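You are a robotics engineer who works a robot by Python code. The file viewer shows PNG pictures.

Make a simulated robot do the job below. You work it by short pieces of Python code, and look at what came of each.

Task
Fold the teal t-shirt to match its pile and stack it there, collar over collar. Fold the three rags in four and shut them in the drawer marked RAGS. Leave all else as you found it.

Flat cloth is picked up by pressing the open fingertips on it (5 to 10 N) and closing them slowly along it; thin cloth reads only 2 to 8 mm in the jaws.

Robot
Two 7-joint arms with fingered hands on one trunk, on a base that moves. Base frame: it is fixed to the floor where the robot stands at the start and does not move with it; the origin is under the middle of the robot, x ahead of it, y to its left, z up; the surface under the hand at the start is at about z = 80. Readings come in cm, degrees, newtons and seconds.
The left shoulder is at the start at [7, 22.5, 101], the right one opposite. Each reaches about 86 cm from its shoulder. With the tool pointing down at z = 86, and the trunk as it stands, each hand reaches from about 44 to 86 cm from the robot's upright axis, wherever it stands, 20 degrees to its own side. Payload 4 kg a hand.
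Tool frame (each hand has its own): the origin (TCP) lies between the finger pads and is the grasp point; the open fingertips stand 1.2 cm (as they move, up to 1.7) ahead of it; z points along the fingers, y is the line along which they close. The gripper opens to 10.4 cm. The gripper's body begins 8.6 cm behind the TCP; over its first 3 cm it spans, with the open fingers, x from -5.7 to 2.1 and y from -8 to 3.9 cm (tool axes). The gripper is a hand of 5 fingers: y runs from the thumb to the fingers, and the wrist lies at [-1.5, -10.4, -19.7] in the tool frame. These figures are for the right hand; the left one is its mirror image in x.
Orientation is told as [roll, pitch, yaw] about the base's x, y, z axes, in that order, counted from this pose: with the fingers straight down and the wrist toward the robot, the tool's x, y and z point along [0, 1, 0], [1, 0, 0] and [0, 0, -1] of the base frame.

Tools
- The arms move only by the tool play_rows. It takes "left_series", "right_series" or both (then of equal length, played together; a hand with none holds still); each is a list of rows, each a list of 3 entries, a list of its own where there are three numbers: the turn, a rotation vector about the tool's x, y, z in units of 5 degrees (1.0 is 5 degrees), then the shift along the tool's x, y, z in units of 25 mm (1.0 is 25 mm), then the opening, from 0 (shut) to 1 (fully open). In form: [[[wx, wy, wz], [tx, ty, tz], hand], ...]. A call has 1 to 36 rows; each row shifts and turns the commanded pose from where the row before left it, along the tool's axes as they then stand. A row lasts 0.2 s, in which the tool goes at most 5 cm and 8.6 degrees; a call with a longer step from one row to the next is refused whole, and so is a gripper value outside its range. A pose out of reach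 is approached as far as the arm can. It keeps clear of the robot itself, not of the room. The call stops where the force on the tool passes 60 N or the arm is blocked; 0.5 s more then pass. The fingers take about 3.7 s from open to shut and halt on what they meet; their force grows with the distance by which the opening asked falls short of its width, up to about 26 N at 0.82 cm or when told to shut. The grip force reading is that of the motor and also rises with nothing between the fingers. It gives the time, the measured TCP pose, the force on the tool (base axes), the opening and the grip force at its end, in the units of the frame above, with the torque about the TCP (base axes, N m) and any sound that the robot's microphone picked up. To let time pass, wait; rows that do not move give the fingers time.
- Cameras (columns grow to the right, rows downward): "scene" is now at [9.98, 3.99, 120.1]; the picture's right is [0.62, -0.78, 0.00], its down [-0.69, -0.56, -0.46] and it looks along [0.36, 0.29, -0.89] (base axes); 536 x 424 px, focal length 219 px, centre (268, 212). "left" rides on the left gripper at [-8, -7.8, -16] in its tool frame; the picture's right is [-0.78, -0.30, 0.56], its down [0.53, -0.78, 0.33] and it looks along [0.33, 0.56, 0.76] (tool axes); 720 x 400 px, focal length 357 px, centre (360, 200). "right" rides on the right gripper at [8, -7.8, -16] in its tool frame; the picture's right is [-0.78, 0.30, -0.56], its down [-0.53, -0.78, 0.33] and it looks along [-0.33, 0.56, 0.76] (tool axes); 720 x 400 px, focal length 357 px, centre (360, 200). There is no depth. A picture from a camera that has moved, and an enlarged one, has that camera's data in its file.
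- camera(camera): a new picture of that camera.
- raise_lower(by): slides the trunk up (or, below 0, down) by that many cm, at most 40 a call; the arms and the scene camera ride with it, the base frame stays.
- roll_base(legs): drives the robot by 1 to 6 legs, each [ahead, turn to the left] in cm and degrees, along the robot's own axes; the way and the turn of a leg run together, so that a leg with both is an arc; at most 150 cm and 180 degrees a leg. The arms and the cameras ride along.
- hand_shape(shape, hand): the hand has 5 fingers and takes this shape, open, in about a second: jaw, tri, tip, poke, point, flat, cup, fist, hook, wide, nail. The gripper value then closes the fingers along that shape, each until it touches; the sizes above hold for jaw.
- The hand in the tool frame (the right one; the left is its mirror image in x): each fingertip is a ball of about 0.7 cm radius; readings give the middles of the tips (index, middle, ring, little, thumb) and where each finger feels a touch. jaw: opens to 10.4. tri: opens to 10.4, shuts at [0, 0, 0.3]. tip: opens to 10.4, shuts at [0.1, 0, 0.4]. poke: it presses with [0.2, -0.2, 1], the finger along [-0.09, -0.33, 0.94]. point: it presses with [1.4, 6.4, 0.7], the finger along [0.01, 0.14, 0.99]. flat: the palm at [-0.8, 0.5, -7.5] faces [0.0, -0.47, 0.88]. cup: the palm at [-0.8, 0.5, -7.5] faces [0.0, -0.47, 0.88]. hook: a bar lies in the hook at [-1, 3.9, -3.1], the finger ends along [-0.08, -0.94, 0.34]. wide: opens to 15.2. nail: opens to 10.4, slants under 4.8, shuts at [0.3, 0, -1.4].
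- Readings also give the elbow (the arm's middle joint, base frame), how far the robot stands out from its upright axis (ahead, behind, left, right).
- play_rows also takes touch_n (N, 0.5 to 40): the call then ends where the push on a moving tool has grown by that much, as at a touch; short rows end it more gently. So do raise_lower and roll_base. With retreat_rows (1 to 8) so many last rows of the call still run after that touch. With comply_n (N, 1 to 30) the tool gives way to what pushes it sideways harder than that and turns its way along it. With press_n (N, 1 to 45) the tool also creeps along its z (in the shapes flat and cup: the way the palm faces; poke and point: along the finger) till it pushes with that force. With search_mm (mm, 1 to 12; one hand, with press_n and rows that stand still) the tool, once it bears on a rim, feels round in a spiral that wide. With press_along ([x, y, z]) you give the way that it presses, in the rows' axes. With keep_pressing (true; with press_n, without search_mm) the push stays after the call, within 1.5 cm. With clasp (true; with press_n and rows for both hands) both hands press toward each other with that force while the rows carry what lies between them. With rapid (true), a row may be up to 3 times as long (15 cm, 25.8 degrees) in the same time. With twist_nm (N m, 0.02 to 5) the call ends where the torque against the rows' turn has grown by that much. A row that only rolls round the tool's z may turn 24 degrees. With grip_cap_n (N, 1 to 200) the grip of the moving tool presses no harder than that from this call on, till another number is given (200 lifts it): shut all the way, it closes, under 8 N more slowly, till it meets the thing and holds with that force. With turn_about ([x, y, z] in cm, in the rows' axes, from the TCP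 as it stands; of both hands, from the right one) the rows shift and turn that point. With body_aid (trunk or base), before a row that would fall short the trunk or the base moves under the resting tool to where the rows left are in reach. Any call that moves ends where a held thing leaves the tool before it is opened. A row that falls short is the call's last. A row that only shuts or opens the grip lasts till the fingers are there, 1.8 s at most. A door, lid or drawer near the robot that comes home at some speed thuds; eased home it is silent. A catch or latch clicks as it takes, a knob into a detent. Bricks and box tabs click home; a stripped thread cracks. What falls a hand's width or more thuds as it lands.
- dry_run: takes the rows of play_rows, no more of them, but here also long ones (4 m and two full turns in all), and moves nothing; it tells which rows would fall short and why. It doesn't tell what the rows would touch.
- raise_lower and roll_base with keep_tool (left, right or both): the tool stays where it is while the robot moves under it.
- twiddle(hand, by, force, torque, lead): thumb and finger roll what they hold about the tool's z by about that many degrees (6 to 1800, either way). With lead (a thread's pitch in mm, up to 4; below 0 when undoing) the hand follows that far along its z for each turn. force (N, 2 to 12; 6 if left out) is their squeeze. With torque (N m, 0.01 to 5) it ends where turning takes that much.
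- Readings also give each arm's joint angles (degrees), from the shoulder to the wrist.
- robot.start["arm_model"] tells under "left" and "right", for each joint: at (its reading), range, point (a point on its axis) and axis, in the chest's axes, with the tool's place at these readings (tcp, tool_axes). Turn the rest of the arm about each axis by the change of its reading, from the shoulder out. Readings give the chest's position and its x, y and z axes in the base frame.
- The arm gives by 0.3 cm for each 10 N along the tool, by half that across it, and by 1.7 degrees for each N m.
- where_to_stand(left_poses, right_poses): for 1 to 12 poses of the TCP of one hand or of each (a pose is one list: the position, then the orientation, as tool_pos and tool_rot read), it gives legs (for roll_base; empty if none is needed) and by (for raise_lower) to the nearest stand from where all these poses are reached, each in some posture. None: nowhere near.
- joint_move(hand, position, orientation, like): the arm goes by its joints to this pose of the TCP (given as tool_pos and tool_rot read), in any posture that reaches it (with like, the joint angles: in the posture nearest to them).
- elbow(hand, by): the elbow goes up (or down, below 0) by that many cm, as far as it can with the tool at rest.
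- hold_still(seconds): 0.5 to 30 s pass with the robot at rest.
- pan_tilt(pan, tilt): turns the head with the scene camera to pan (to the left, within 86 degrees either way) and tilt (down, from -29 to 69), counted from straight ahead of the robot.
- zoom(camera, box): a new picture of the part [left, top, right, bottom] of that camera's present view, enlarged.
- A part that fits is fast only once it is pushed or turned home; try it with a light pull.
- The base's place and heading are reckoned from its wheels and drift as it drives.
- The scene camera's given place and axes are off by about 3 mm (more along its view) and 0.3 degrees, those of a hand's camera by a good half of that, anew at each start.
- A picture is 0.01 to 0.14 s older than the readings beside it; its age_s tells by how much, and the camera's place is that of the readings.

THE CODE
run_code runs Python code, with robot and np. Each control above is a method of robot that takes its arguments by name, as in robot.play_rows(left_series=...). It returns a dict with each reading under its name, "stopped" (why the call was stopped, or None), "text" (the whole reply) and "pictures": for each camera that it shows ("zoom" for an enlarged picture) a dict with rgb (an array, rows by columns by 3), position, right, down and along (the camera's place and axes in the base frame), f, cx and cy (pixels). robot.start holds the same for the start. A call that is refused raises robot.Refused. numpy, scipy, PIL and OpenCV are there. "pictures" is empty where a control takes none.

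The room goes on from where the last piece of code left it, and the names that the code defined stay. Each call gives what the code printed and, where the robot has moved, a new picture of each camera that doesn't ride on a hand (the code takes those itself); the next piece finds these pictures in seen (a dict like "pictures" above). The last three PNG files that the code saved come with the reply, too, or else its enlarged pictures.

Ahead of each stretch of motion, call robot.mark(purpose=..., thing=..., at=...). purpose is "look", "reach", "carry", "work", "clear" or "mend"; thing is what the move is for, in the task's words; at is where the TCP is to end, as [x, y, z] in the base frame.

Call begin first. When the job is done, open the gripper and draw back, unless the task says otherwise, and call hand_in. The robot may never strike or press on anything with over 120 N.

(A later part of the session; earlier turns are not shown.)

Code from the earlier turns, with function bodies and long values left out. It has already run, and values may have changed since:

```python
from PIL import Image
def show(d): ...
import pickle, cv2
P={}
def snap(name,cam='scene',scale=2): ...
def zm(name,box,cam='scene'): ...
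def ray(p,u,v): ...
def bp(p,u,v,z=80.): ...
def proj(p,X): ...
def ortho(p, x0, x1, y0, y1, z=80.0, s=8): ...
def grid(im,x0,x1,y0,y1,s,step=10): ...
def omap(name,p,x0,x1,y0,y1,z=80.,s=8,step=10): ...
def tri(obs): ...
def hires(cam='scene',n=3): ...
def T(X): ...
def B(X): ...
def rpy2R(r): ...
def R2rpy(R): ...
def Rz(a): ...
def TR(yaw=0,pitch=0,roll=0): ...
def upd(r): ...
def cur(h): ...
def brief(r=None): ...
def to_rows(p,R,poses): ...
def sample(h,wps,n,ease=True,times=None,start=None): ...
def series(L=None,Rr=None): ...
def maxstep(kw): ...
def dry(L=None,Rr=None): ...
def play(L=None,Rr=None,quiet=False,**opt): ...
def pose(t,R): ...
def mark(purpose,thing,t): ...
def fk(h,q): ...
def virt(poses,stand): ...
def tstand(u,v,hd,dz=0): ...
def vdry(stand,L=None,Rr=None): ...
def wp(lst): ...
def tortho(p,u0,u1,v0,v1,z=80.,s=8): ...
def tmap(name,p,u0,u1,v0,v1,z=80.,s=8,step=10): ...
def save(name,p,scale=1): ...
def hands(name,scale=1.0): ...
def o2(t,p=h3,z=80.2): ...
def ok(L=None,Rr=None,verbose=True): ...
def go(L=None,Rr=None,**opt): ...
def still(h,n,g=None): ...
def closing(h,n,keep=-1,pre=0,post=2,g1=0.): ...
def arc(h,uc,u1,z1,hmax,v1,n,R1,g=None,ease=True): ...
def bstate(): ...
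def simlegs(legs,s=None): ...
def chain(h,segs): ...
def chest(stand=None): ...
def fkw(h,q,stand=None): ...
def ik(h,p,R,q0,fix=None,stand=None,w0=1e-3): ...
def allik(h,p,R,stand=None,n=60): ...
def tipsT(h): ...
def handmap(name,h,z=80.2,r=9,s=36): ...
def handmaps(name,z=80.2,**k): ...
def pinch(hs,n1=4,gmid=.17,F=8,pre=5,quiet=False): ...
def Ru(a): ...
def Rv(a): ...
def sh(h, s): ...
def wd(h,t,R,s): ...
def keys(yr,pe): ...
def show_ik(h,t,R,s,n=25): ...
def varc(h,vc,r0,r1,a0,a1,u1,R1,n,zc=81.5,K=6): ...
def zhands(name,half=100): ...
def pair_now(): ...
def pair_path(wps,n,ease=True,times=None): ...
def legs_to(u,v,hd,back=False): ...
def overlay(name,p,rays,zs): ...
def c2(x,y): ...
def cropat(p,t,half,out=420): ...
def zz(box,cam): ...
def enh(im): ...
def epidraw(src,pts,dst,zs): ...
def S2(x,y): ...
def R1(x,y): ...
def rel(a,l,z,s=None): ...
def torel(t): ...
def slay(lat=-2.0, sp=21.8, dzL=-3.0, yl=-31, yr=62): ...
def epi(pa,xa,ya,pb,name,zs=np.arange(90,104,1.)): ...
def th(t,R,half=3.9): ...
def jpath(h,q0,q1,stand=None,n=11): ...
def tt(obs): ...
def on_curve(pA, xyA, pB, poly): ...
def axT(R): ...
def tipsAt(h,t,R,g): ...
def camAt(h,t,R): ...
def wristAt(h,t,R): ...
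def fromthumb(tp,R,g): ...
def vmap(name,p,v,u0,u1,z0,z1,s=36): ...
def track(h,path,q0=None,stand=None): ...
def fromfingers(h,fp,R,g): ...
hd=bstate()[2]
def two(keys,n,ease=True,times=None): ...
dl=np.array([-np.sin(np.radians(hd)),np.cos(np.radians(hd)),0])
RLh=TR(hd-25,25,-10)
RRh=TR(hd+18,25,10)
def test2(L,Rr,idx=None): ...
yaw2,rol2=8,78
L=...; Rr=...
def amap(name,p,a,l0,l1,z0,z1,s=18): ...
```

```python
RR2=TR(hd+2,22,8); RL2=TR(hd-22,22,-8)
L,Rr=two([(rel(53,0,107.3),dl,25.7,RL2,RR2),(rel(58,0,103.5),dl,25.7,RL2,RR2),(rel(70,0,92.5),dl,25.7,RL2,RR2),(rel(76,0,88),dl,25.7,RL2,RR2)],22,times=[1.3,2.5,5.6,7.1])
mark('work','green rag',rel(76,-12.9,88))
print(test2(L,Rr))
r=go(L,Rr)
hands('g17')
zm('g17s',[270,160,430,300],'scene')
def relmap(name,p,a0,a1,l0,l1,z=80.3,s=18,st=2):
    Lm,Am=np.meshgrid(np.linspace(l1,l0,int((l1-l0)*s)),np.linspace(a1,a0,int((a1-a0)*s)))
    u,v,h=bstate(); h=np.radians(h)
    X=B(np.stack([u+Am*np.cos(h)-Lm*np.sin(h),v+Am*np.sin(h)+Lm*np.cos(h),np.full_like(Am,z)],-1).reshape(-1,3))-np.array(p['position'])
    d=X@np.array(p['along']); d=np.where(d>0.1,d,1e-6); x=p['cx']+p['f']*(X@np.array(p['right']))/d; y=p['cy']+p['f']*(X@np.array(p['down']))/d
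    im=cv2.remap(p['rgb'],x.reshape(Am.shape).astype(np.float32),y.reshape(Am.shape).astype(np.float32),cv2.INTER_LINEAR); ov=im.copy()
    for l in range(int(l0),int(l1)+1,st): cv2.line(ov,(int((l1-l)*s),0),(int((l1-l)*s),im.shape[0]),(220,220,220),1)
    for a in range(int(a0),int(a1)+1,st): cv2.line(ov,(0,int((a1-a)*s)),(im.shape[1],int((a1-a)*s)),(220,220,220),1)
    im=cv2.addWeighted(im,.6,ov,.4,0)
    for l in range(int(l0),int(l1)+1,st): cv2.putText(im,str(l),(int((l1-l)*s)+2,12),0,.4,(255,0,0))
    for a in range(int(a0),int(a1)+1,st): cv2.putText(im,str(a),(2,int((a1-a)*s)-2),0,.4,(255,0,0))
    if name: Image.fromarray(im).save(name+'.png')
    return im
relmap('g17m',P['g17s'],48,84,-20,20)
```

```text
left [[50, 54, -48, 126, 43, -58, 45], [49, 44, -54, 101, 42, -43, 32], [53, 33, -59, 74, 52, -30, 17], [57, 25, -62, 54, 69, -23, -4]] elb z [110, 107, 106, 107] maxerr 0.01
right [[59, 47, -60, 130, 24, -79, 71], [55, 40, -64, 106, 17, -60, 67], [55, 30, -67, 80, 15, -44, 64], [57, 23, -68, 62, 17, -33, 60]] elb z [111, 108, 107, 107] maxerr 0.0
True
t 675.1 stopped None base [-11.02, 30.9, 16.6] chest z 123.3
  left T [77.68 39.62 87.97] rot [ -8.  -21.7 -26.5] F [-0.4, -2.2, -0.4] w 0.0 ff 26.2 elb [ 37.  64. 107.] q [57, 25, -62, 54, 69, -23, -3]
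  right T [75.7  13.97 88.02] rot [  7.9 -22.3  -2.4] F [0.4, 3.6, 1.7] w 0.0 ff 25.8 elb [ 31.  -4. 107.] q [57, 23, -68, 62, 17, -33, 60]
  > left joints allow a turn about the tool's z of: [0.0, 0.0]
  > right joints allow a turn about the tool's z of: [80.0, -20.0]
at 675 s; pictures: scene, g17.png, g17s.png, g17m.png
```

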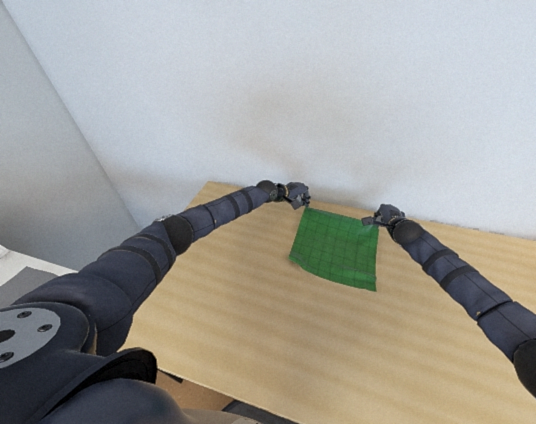

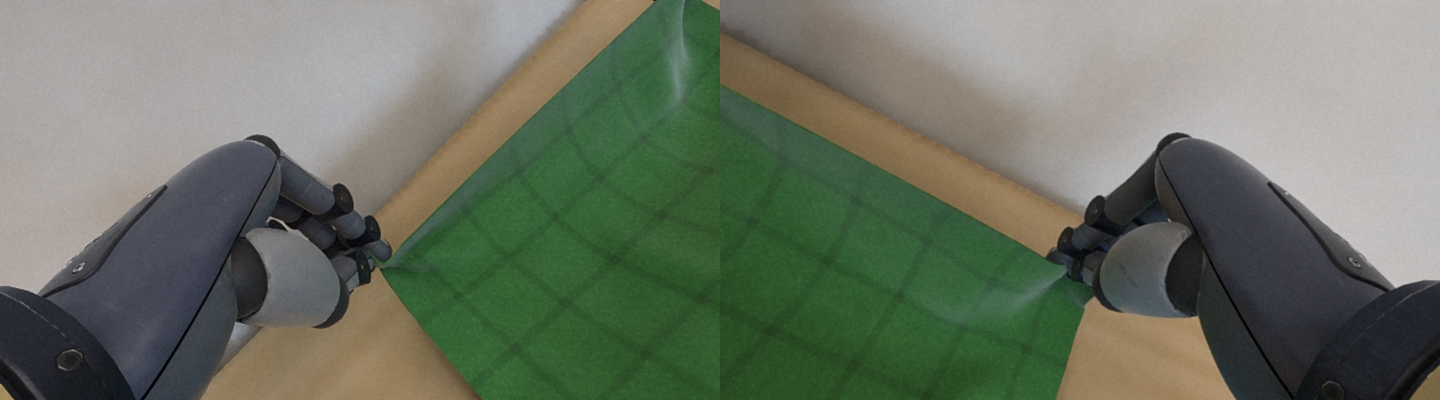

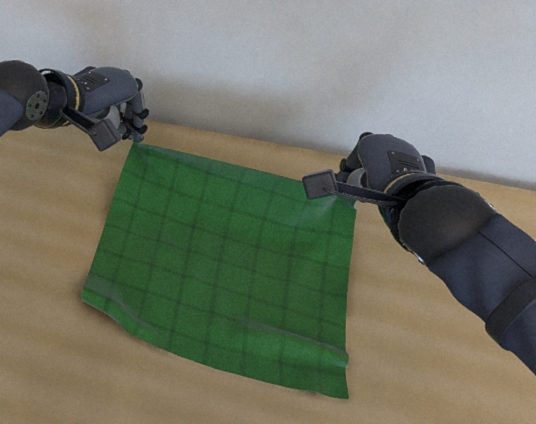

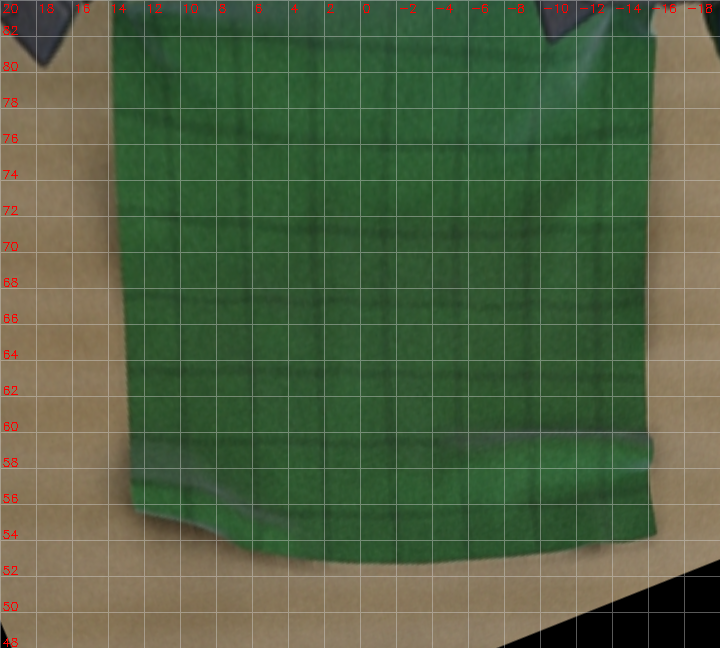

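```python
RR3=TR(hd+4,28,8); RL3=TR(hd-18,28,-8)
L,Rr=two([(rel(81,0,89),dl,25.6,RL3,RR3)],7)
print(test2(L,Rr))
r=go(L,Rr)
zm('g18s',[280,180,400,300],'scene')
relmap('g18m',P['g18s'],48,84,-20,20)
```

```text
left [[58, 23, -62, 51, 71, -22, -6], [58, 20, -60, 45, 75, -19, -12], [59, 16, -58, 38, 81, -17, -21], [59, 16, -57, 37, 83, -17, -24]] elb z [107, 107, 107, 107] maxerr 0.02
right [[58, 21, -68, 59, 16, -30, 60], [59, 19, -68, 53, 16, -26, 59], [60, 16, -69, 46, 16, -21, 58], [61, 16, -69, 45, 16, -20, 58]] elb z [107, 107, 108, 108] maxerr 0.0
True
t 678.4 stopped None base [-11.02, 30.9, 16.6] chest z 123.3
  left T [82.74 39.05 89.08] rot [ -7.6 -28.2 -22.6] F [-0.7, -0.7, 0.0] w 0.0 ff 26.0 elb [ 39.  59. 108.] q [60, 16, -57, 37, 82, -16, -22]
  right T [80.66 13.5  89.02] rot [  8.3 -27.7  -0.9] F [0.4, 1.6, 0.3] w 0.0 ff 25.9 elb [ 34.   0. 108.] q [61, 16, -68, 45, 17, -20, 57]
  > left joints allow a turn about the tool's z of: [0.0, 0.0]
  > right joints allow a turn about the tool's z of: [60.0, -10.0]
at 678 s; pictures: scene, g18s.png, g18m.png
```

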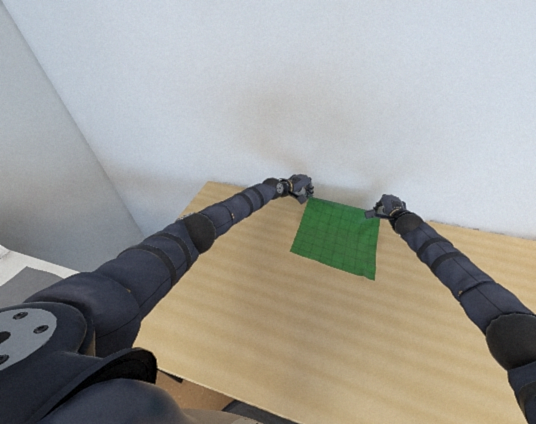

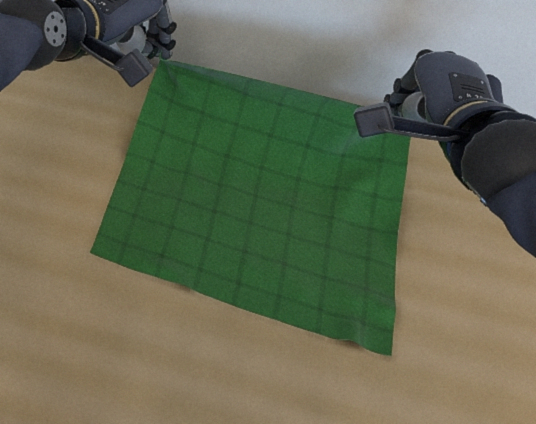

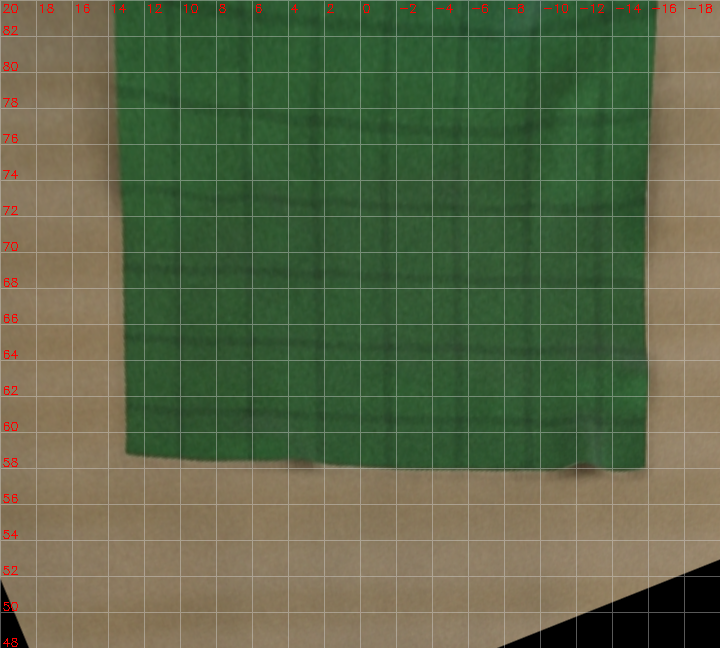

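```python
def dvec(da,dlat):
    h=np.radians(hd); return np.array([da*np.cos(h)-dlat*np.sin(h),da*np.sin(h)+dlat*np.cos(h),0])
d2=dvec(.7,25.6)
RL4=TR(hd-20,45,-5); RR4=TR(hd+6,45,5)
L,Rr=two([(rel(78,-.1,91.5),dl,25.6,RL3,RR3),(rel(72,-.2,92.3),d2,25.6,TR(hd-19,34,-7),TR(hd+5,34,7)),(rel(66,-.3,90),d2,25.6,TR(hd-20,40,-6),TR(hd+6,40,6)),(rel(61.5,-.3,86),d2,25.6,RL4,RR4),(rel(59,-.3,83.6),d2,25.6,RL4,RR4)],22,times=[1,2.5,4.1,5.6,6.6])
mark('work','green rag',rel(58.5,-13.1,83.2))
print(test2(L,Rr))
r=go(L,Rr)
hands('g19')
zm('g19s',[270,190,410,320],'scene')
Image.fromarray(np.hstack([relmap(None,P['g19s'],50,78,-20,20),relmap(None,P['g19L'],50,78,-20,20),])).save('g19m.png')
```

```text
left [[51, 25, -51, 63, 47, -22, 11], [28, 29, -36, 87, 24, -20, 20], [12, 25, -28, 92, 14, -9, 18], [6, 24, -26, 92, 12, -5, 16]] elb z [105, 98, 94, 93] maxerr 0.02
right [[55, 25, -64, 69, 8, -31, 62], [36, 33, -54, 92, -18, -36, 74], [18, 31, -47, 96, -46, -32, 87], [13, 30, -46, 96, -55, -31, 93]] elb z [106, 100, 96, 95] maxerr 0.01
True
t 683.2 stopped None base [-11.02, 30.9, 16.6] chest z 123.32
  left T [61.1  40.59 83.57] rot [ -5.3 -45.1 -24.8] F [1.7, -0.1, -0.8] w 0.0 ff 26.0 elb [16. 67. 94.] q [7, 26, -28, 92, 6, -5, 24]
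  right T [58.28 14.99 83.48] rot [  4.6 -45.1   1.6] F [1.6, 2.4, -0.3] w 0.0 ff 25.5 elb [12. -7. 95.] q [13, 31, -47, 96, -56, -32, 94]
  > left joints allow a turn about the tool's z of: [280.0, -30.0]
  > right joints allow a turn about the tool's z of: [90.0, -300.0]
at 683 s; pictures: scene, g19.png, g19s.png, g19m.png
```

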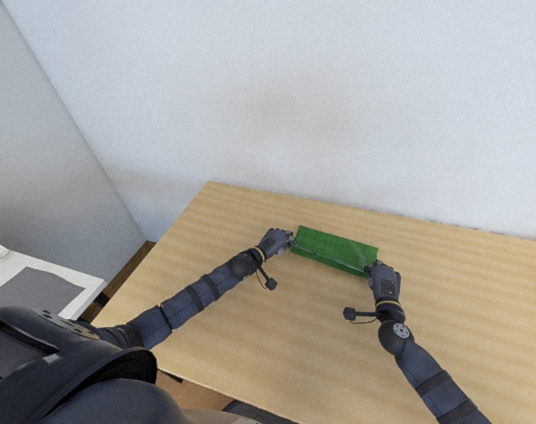

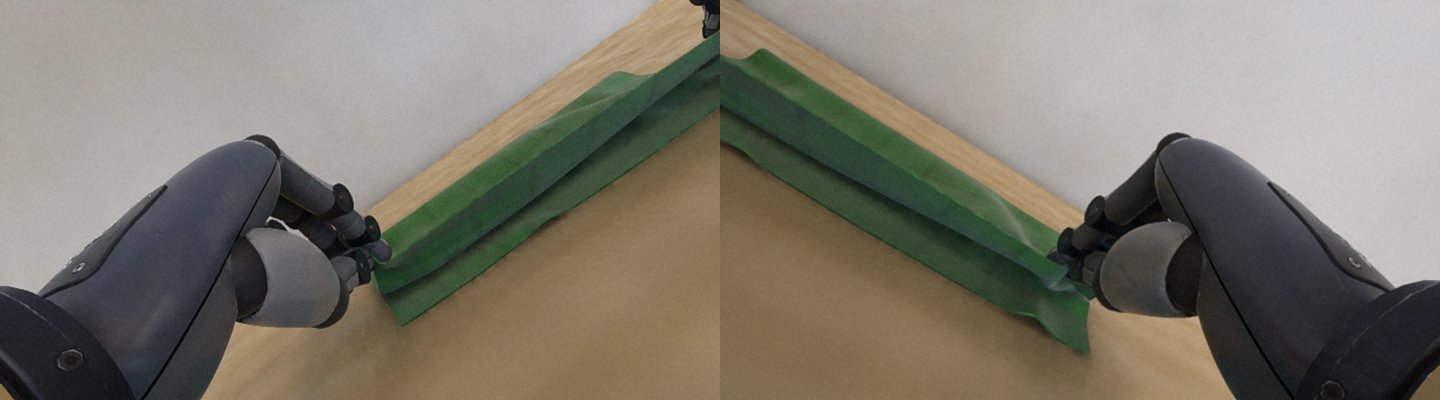

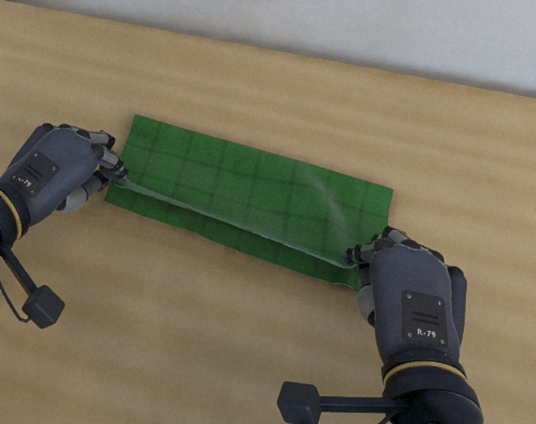

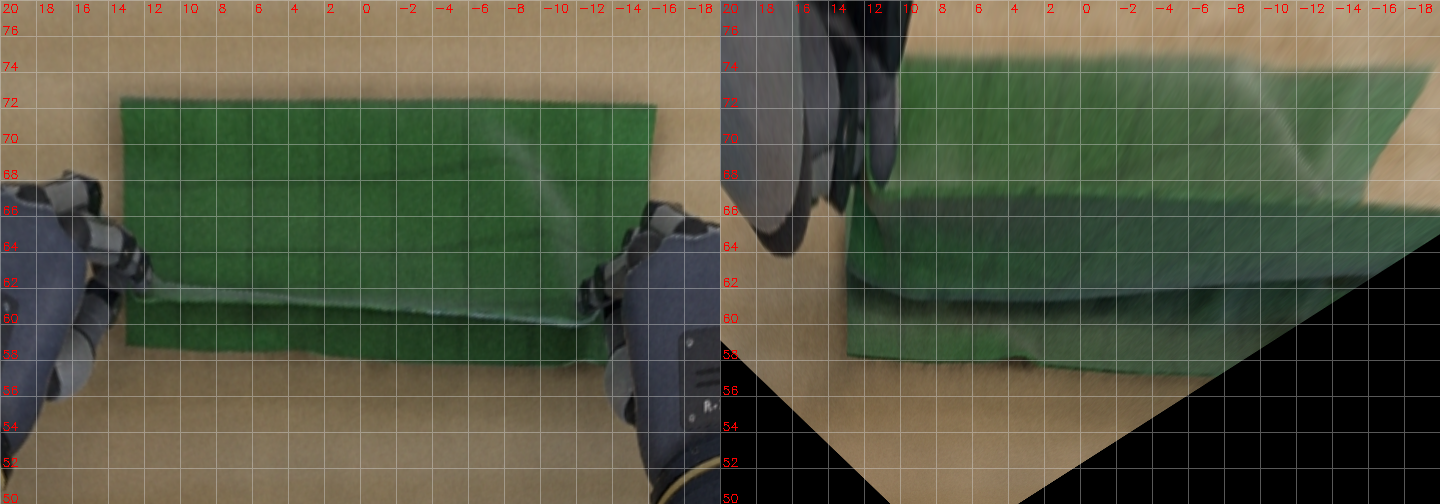

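```python
L,Rr=two([(rel(57.1,-.3,82.5),d2,25.6,RL4,RR4)],5)
r=go(L,Rr)
hands('g20')
mark('clear','green rag',rel(50,-15,88))
def release(h,g1,back,n1=3,n2=7,Rend=None,gend=None):
    p,R=cur(h); t=T(p); A=axT(R)
    t1=t+A[:,1]*5.2*g1*.7
    t2=t1+back[0]; t3=t2+back[1]
    return chain(h,[([(t1,R,g1)],n1),([(t2,R,g1),(t3,R if Rend is None else Rend,g1 if gend is None else gend)],n2)])
L=release('left',.2,[dvec(-3,1.2)+[0,0,.3],dvec(-3,1.5)+[0,0,4]],4,8)
Rr=release('right',.2,[dvec(-3,-.6)+[0,0,.3],dvec(-3,-1)+[0,0,4]],4,8)
r=go(L,Rr)
hands('g21')
zm('g21s',[270,190,410,320],'scene')
relmap('g21m',P['g21s'],50,78,-20,20)
```

```text
t 684.6 stopped None base [-11.02, 30.9, 16.6] chest z 123.32
  left T [59.16 40.63 82.46] rot [ -5.2 -45.  -24.3] F [2.5, -0.5, 0.9] w 0.0 ff 26.0 elb [14. 67. 93.] q [3, 24, -26, 94, 4, -4, 23]
  right T [56.47 15.22 82.58] rot [  5.3 -44.9   1.1] F [2.2, 1.5, -0.2] w 0.0 ff 26.2 elb [11. -7. 95.] q [10, 31, -46, 97, -59, -33, 96]
  > left joints allow a turn about the tool's z of: [280.0, -30.0]
  > right joints allow a turn about the tool's z of: [90.0, -300.0]
t 687.4 stopped None base [-11.02, 30.9, 16.6] chest z 123.28
  left T [53.76 43.61 87.3 ] rot [ -5.2 -45.  -24.3] F [0.9, 0.8, -0.4] w 2.02 ff 0.1 elb [ 9. 71. 95.] q [-8, 31, -20, 111, 6, -10, 24]
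  right T [50.77 14.06 87.4 ] rot [  5.3 -44.9   1.1] F [1.5, 1.2, 1.4] w 2.02 ff 0.1 elb [  7. -11.  97.] q [4, 40, -46, 115, -52, -40, 89]
  > left joints allow a turn about the tool's z of: [280.0, -40.0]
  > right joints allow a turn about the tool's z of: [100.0, -120.0]
at 687 s; pictures: scene, g21.png, g21s.png, g21m.png
```

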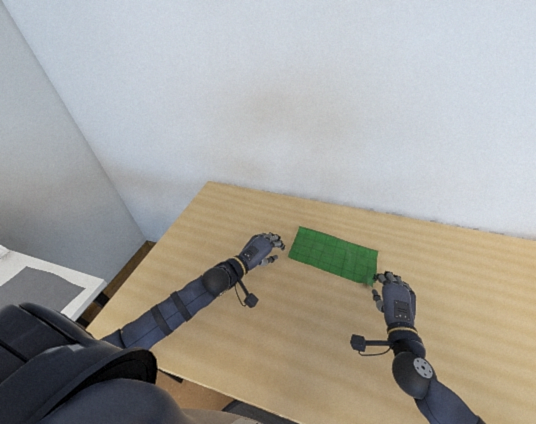

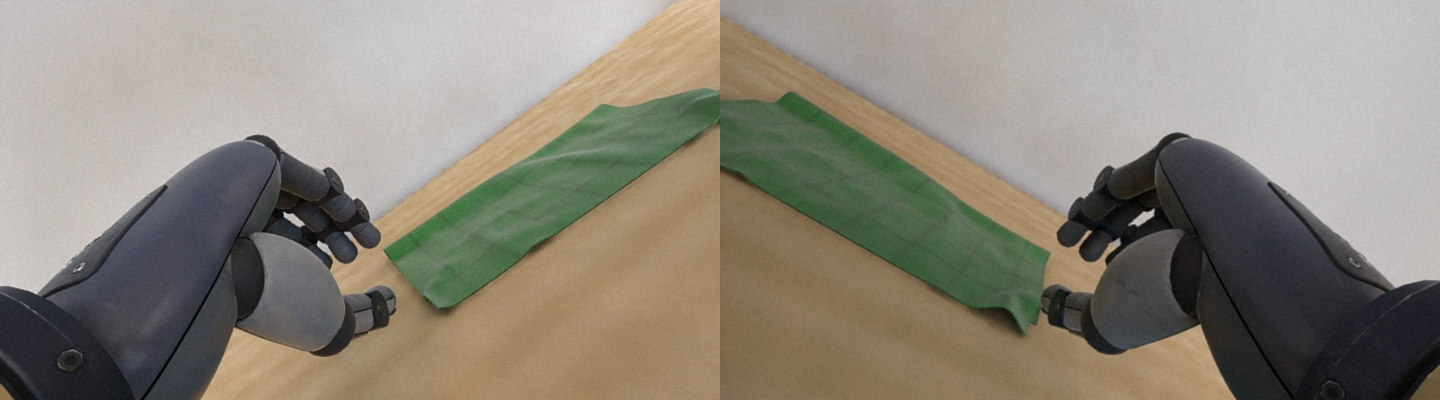

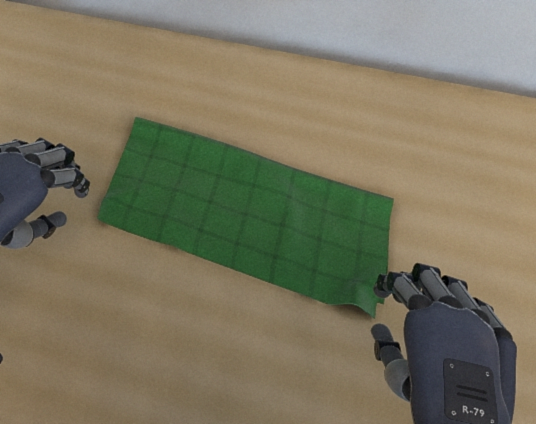

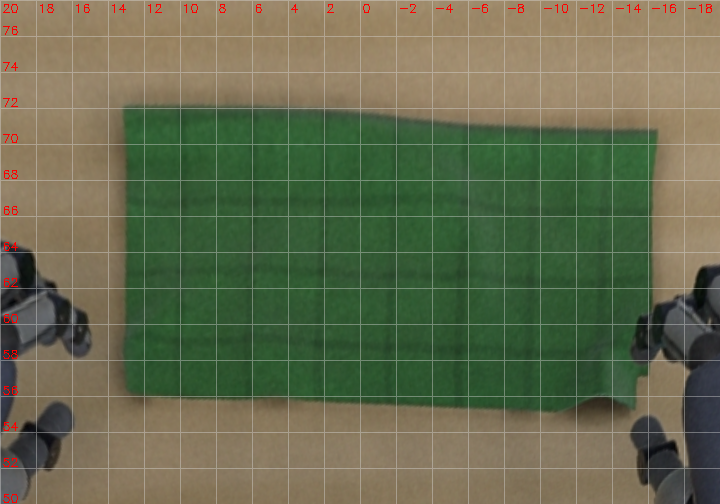

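```python
RP=TR(hd+86,-1,-3)
gp=np.array(rel(64.6,11.5,82.1))
L=sample('left',[(rel(50,24,96),TR(hd-15,30,-3),.25),(rel(50,33,108),TR(hd-10,15,0),.3)],18)
Rr=sample('right',[(rel(55,-10,94),TR(hd+35,28,2),.3),(gp+[0,0,20],RP,.44)],18)
print(test2(L,Rr),gp)
print(robot.start['stands out'])
```

```text
left [[-9, 41, -15, 122, 12, -25, 28], [-5, 58, -6, 131, 29, -44, 34], [3, 71, -1, 131, 49, -54, 35], [12, 76, -2, 127, 59, -61, 32]] elb z [97, 105, 112, 115] maxerr 0.0
right [[30, 52, -61, 118, -10, -34, 69], [80, 43, -97, 102, 59, -24, 22], [85, 18, -89, 71, 101, -47, -29], [87, -7, -84, 33, 109, -65, -53]] elb z [104, 118, 120, 121] maxerr 0.03
True [66.21 39.08 82.1 ]
[51.0, 27.0, 62.0, 32.0]
at 687 s; pictures: scene
```

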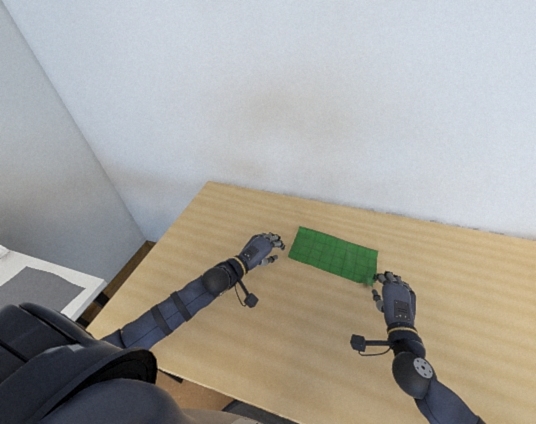

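```python
for mid,end,R1 in [((54,24,96),(60,35,108),TR(hd-5,15,0)),((56,24,96),(64,36,108),TR(hd,10,0)),((56,24,96),(62,35,108),TR(hd+10,5,0))]:
    L=sample('left',[(rel(*mid),TR(hd-15,28,-3),.25),(rel(*end),R1,.3)],18)
    tr=track('left',L); print(end,tr[-1][0].round(0),tr[-1][2].round(0))
```

```text
(60, 35, 108) [ 38.  57. -19. 108.  50. -71.  23.] [ 25.  81. 110.]
(64, 36, 108) [ 49.  50. -25.  96.  46. -77.  21.] [ 30.  78. 110.]
(62, 35, 108) [ 50.  47. -25.  99.  40. -90.  32.] [ 31.  76. 110.]
at 687 s; pictures: none, as the robot has not moved
```

```python
L=sample('left',[(rel(56,24,96),TR(hd-15,28,-3),.25),(rel(64,36,108),TR(hd-8,10,0),.3)],18)
Rr=sample('right',[(rel(55,-10,94),TR(hd+35,28,2),.3),(gp+[0,0,19],RP,.44)],18)
mark('reach','green rag',gp)
r=go(L,Rr,quiet=True)
r=robot.raise_lower(by=-15); brief(r)
hands('g22')
handmap('g22m','right',80.5,r=10,s=32)
print(tipsT('right'),[torel(t).round(1) for t in tipsT('right')])
```

```text
t 693.8 stopped None base [-11.02, 30.9, 16.6] chest z 108.31
  left T [67.65 63.44 93.12] rot [ -0.1 -10.1 -12.6] F [0.1, 0.0, -0.3] w 2.89 ff 0.1 elb [29. 79. 97.] q [51, 53, -28, 93, 56, -72, 13]
  right T [66.18 39.18 86.15] rot [-3.   1.1 81.4] F [0.5, -0.5, 0.0] w 4.44 ff 0.1 elb [ 39.  13. 107.] q [89, -7, -93, 33, 118, -62, -54]
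[[66.05 42.16 85.65]
 [67.72 41.99 85.78]
 [69.43 41.71 86.14]
 [70.76 41.81 87.55]
 [65.66 36.26 85.9 ]] [array([64.2, 14.6, 85.7]), array([65.9, 14.5, 85.8]), array([67.6, 14.4, 86.1]), array([68.9, 14.6, 87.5]), array([64.3,  8.6, 85.9])]
at 694 s; pictures: scene, g22.png, g22m.png
```

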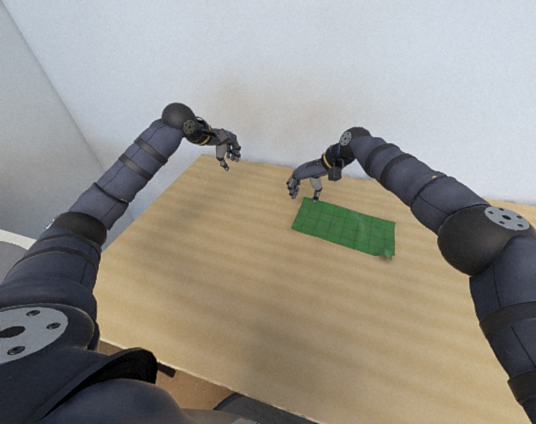

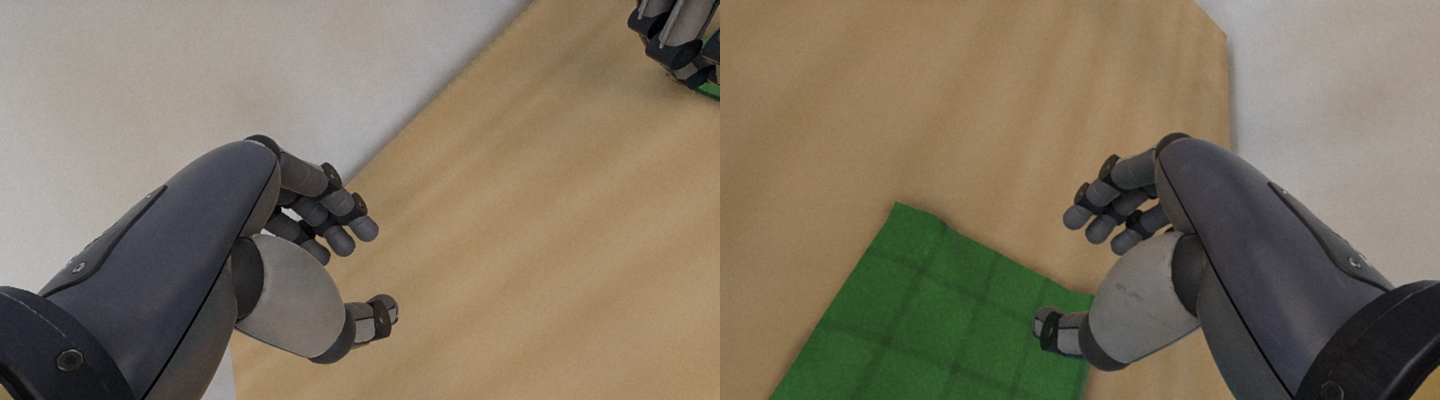

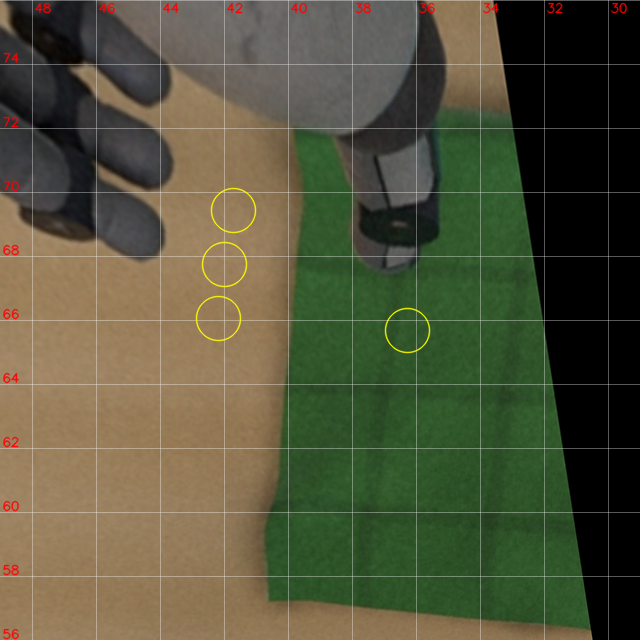

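```python
gp=np.array([65.6,38.75,82.0])
Rr=sample('right',[(gp,RP,.44)],5)
r=go(None,Rr,quiet=True)
r=play(None,still('right',5),press_n=8,keep_pressing=True)
zm('g23a',[270,170,470,370],'right')
print(tipsT('right'))
```

```text
t 696.4 stopped None base [-11.02, 30.9, 16.6] chest z 108.32
  left T [67.58 63.45 93.09] rot [ -0.1 -10.1 -12.6] F [0.3, -0.2, -1.1] w 2.89 ff 0.0 elb [29. 79. 97.] q [51, 53, -28, 93, 56, -72, 13]
  right T [65.62 38.83 81.23] rot [-3.   0.8 81.4] F [0.5, 0.2, 8.8] w 4.51 ff 0.2 elb [ 39.  12. 105.] q [84, -6, -92, 35, 115, -58, -56]
  > left_mean force: [0.28, -0.45, -0.66]
  > right_mean force: [0.93, 0.29, 3.42]
  > right_still pressing with: 8
  > right_touch: [[0.97, 3.1, 1.27], -, -, -, -]
  > right joints allow a turn about the tool's z of: [110.0, -10.0]
[[65.52 41.81 80.75]
 [67.17 41.64 80.88]
 [68.88 41.36 81.24]
 [70.21 41.45 82.64]
 [65.15 35.7  81.01]]
at 696 s; pictures: scene, g23a.png
```

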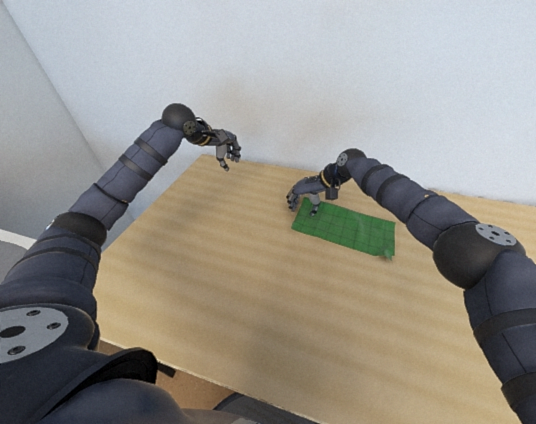

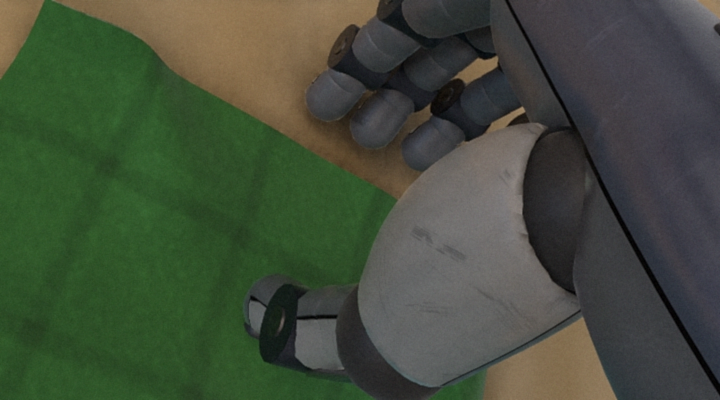

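```python
r=play(None,closing('right',6,keep=-0.9,post=1,g1=.18),press_n=8,keep_pressing=True)
zm('g24a',[270,170,470,370],'right')
print(tipsT('right'))
```

```text
t 698.3 stopped None base [-11.02, 30.9, 16.6] chest z 108.31
  left T [67.56 63.48 93.09] rot [ -0.1 -10.1 -12.6] F [0.4, 0.1, -1.2] w 2.89 ff 0.1 elb [29. 79. 97.] q [51, 53, -28, 93, 56, -72, 13]
  right T [65.36 36.99 81.13] rot [-3.1  0.6 81.4] F [0.2, 2.9, 10.6] w 1.34 ff 1.5 elb [ 39.  10. 104.] q [83, -2, -92, 40, 114, -57, -55]
  > right_still pressing with: 8
  > right_touch: [[0.91, 1.11, 1.06], -, -, -, -]
  > right joints allow a turn about the tool's z of: [120.0, -10.0]
[[65.06 38.11 80.81]
 [66.61 38.15 80.86]
 [68.36 37.46 81.22]
 [69.69 37.36 82.59]
 [65.24 36.66 81.12]]
at 698 s; pictures: scene, g24a.png
```

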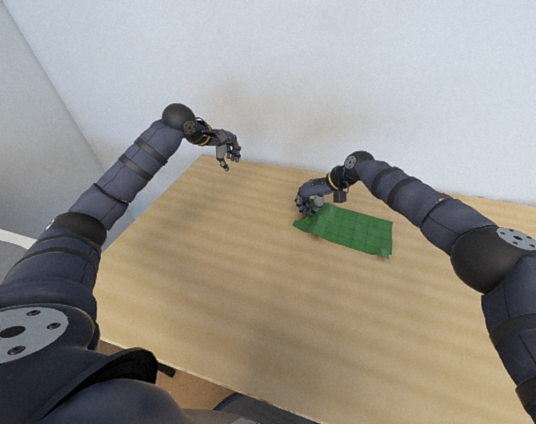

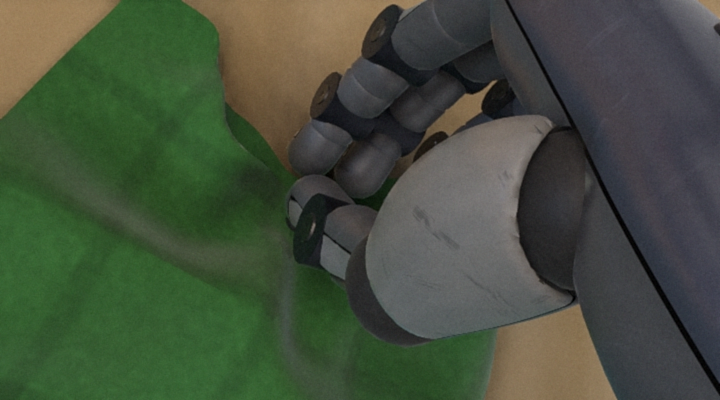

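```python
zm('g24s',[280,180,400,270],'scene')
handmap('g24m','right',80.5,r=10,s=32)
```

```text
at 699 s; pictures: g24s.png, g24m.png
```

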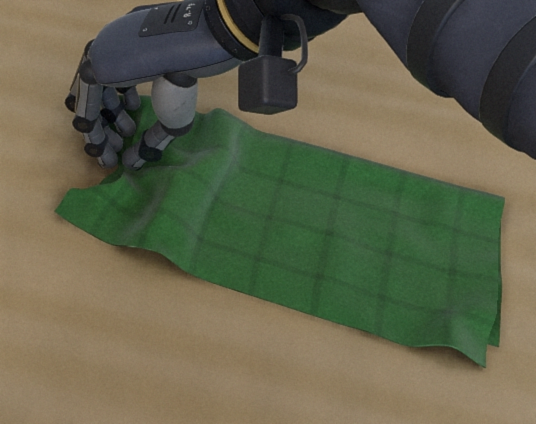

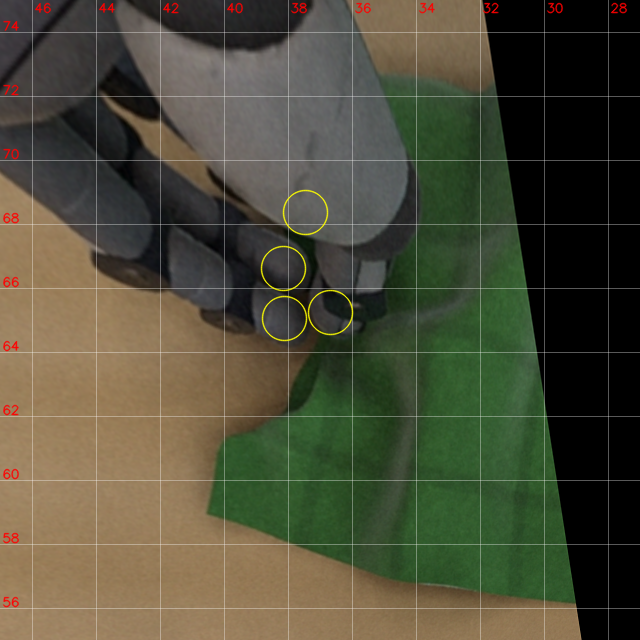

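```python
mark('mend','green rag',(65.3,36.2,81.3))
RP2=TR(hd+86,2.2,0)
Rr=chain('right',[([((65.4,37.0,83.6),RP2,.3)],4),([((65.3,36.3,83.6),RP2,.44)],3)])
r=go(None,Rr)
zm('g25s',[280,180,400,270],'scene')
handmap('g25m','right',80.5,r=10,s=32)
```

```text
t 700.6 stopped None base [-11.02, 30.9, 16.6] chest z 108.3
  left T [67.66 63.46 93.03] rot [ -0.1 -10.1 -12.6] F [-0.8, -0.4, -0.6] w 2.89 ff 0.0 elb [29. 79. 97.] q [51, 53, -28, 93, 56, -72, 13]
  right T [65.34 36.04 83.16] rot [-0.  -1.7 81.3] F [0.5, 1.4, 0.3] w 4.36 ff 0.0 elb [ 39.   9. 105.] q [84, 0, -89, 40, 116, -61, -56]
  > right joints allow a turn about the tool's z of: [130.0, -10.0]
at 701 s; pictures: scene, g25s.png, g25m.png
```

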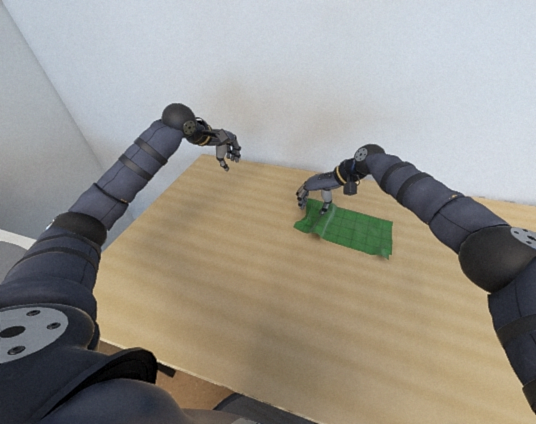

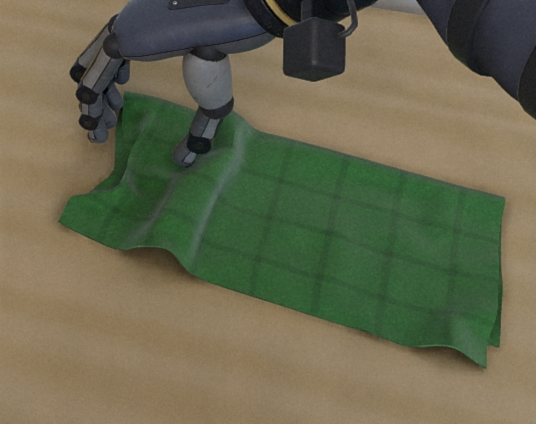

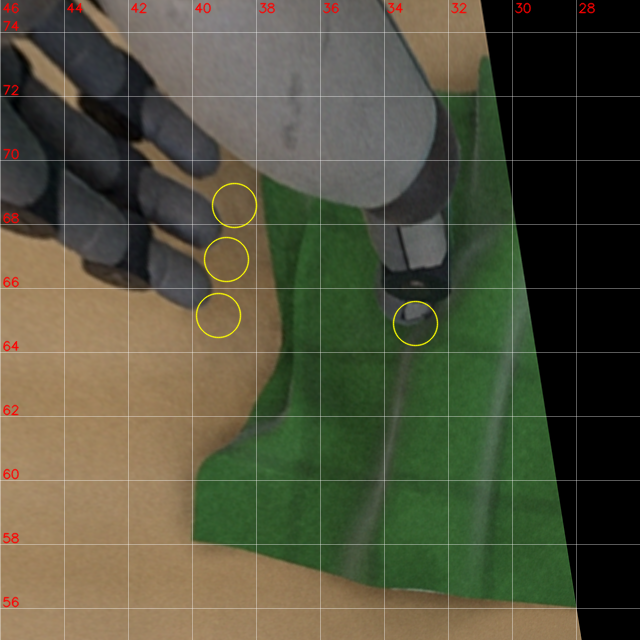

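```python
Rr=sample('right',[((65.35,36.25,81.9),RP2,.44)],3)
r=go(None,Rr,quiet=True)
r=play(None,still('right',5),press_n=9,keep_pressing=True)
zm('g26a',[270,170,470,370],'right')
print(tipsT('right'))
r=play(None,closing('right',4,keep=-0.9,post=1,g1=.27),press_n=9,keep_pressing=True)
zm('g27a',[270,170,470,370],'right')
print(tipsT('right'))
```

```text
t 702.6 stopped None base [-11.02, 30.9, 16.6] chest z 108.31
  left T [67.58 63.45 93.07] rot [ -0.1 -10.1 -12.6] F [-0.3, 0.0, -1.2] w 2.89 ff 0.0 elb [29. 79. 97.] q [51, 53, -28, 93, 56, -72, 13]
  right T [65.28 36.32 81.33] rot [-0.4 -2.1 81.8] F [1.4, -0.3, 8.4] w 4.45 ff 0.0 elb [ 38.   9. 104.] q [82, -1, -88, 38, 116, -60, -58]
  > left_mean force: [-0.54, -0.13, -0.93]
  > right_mean force: [1.55, 0.06, 4.6]
  > right_still pressing with: 9
  > right joints allow a turn about the tool's z of: [130.0, -10.0]
[[65.08 39.44 81.09]
 [66.81 39.2  81.03]
 [68.5  38.97 81.34]
 [69.84 38.91 82.72]
 [65.   33.27 80.92]]
t 704.1 stopped None base [-11.02, 30.9, 16.6] chest z 108.31
  left T [67.62 63.46 93.07] rot [ -0.1 -10.1 -12.6] F [0.5, 0.3, -0.8] w 2.89 ff 0.1 elb [29. 79. 97.] q [51, 53, -28, 93, 56, -72, 13]
  right T [65.06 34.47 80.97] rot [-0.3 -2.6 81.9] F [2.2, 3.8, 6.2] w 1.93 ff 4.8 elb [ 38.   7. 103.] q [81, 3, -88, 42, 115, -60, -58]
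  > right_still pressing with: 9
  > right joints allow a turn about the tool's z of: [140.0, -10.0]
[[64.64 35.77 80.87]
 [66.32 35.78 80.86]
 [67.98 35.45 80.91]
 [69.54 35.4  82.31]
 [64.89 34.04 81.13]]
at 704 s; pictures: scene, g26a.png, g27a.png
```

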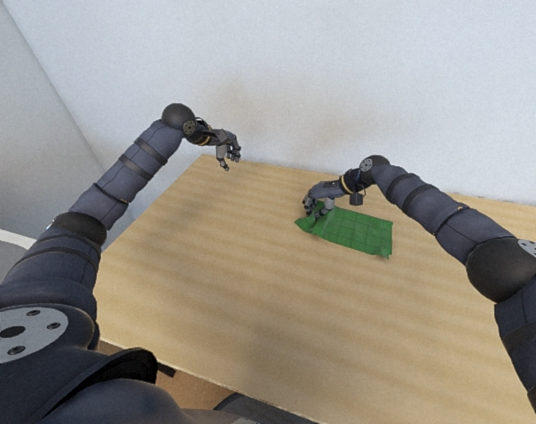

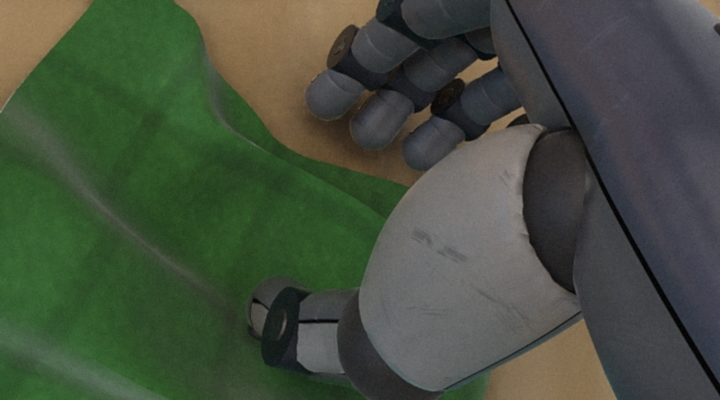

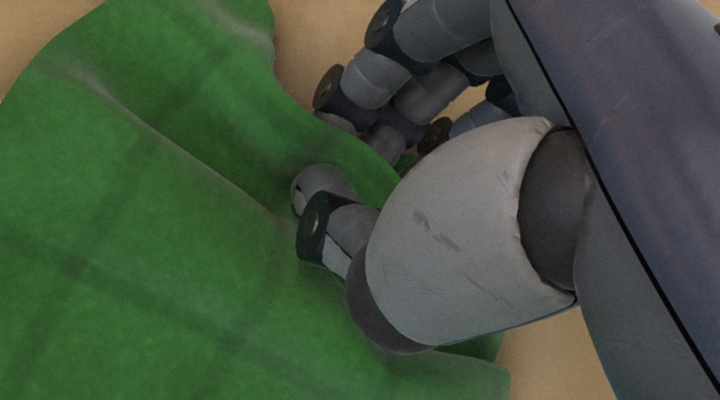

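```python
r=play(None,closing('right',3,keep=0,post=2,g1=0.),press_n=7)
print(tipsT('right'))
zm('g28a',[270,170,470,370],'right')
mark('work','green rag',rel(63.5,-14,83.5))
Rr=sample('right',[((65.1,34.8,83),TR(hd+86,5,0),0),((65.0,34.3,86),TR(hd+86,10,0),0)],6)
r=go(None,Rr)
zm('g29s',[280,180,400,270],'scene')
zm('g29a',[200,100,500,400],'right')
```

```text
t 706.1 stopped None base [-11.02, 30.9, 16.6] chest z 108.31
  left T [67.62 63.46 93.06] rot [ -0.1 -10.1 -12.6] F [0.5, -0.5, -0.3] w 2.89 ff 0.1 elb [29. 79. 97.] q [51, 53, -28, 93, 56, -72, 13]
  right T [65.09 34.39 81.13] rot [-0.3 -2.6 81.8] F [2.1, 2.7, 8.6] w 0.56 ff 25.8 elb [ 38.   7. 103.] q [81, 3, -87, 43, 115, -60, -58]
  > left_mean force: [0.64, 0.05, -0.69]
  > right_mean force: [1.58, 1.06, 8.17]
  > right joints allow a turn about the tool's z of: [140.0, -10.0]
[[64.52 35.47 80.89]
 [66.19 35.03 81.07]
 [67.94 34.59 81.1 ]
 [69.42 34.52 82.36]
 [64.9  34.4  81.19]]
t 707.8 stopped None base [-11.02, 30.9, 16.6] chest z 108.3
  left T [67.66 63.46 93.02] rot [ -0.1 -10.1 -12.6] F [0.2, 0.3, -0.3] w 2.89 ff 0.0 elb [29. 79. 97.] q [51, 53, -28, 93, 56, -72, 13]
  right T [64.98 34.27 85.5 ] rot [ 0.3 -9.7 81.4] F [0.8, 1.4, 0.9] w 0.08 ff 25.9 elb [ 38.   4. 104.] q [82, 8, -82, 49, 117, -60, -57]
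  > right joints allow a turn about the tool's z of: [150.0, -20.0]
at 708 s; pictures: scene, g28a.png, g29s.png, g29a.png
```

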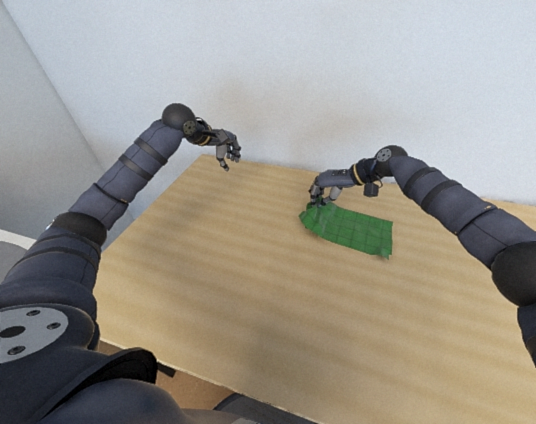

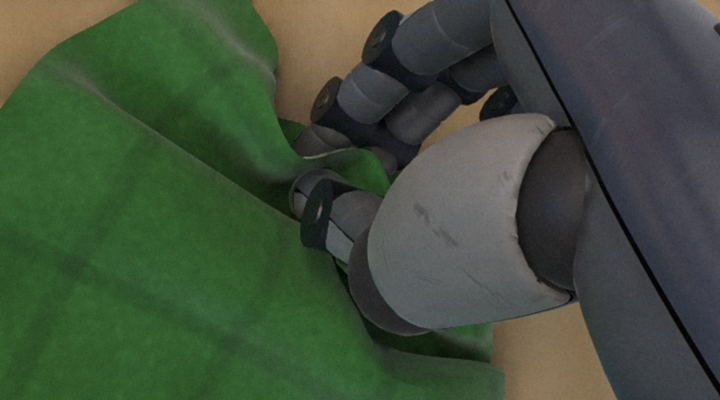

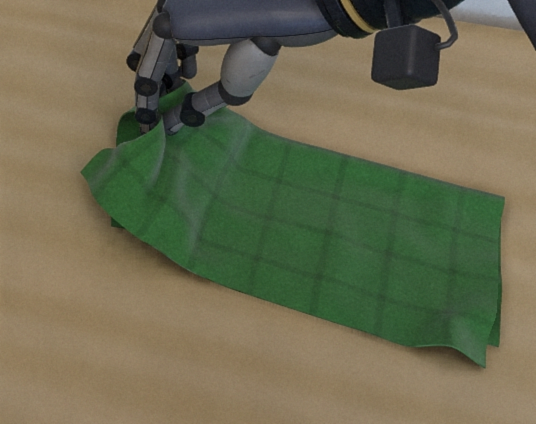

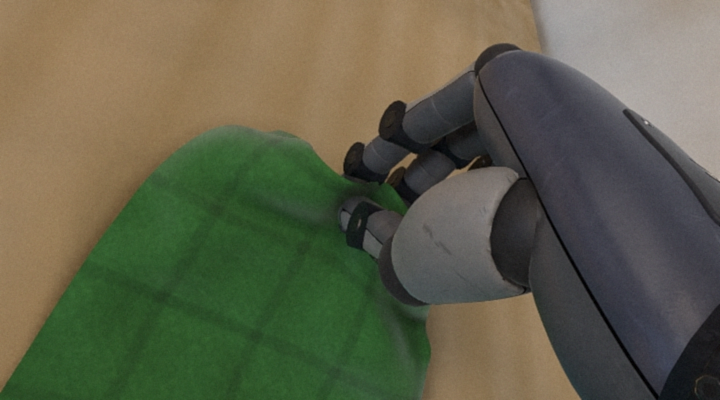

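```python
zm('g29l',[560,0,720,160],'left')
zm('g29t',[290,195,340,245],'scene')
```

```text
at 708 s; pictures: g29l.png, g29t.png
```

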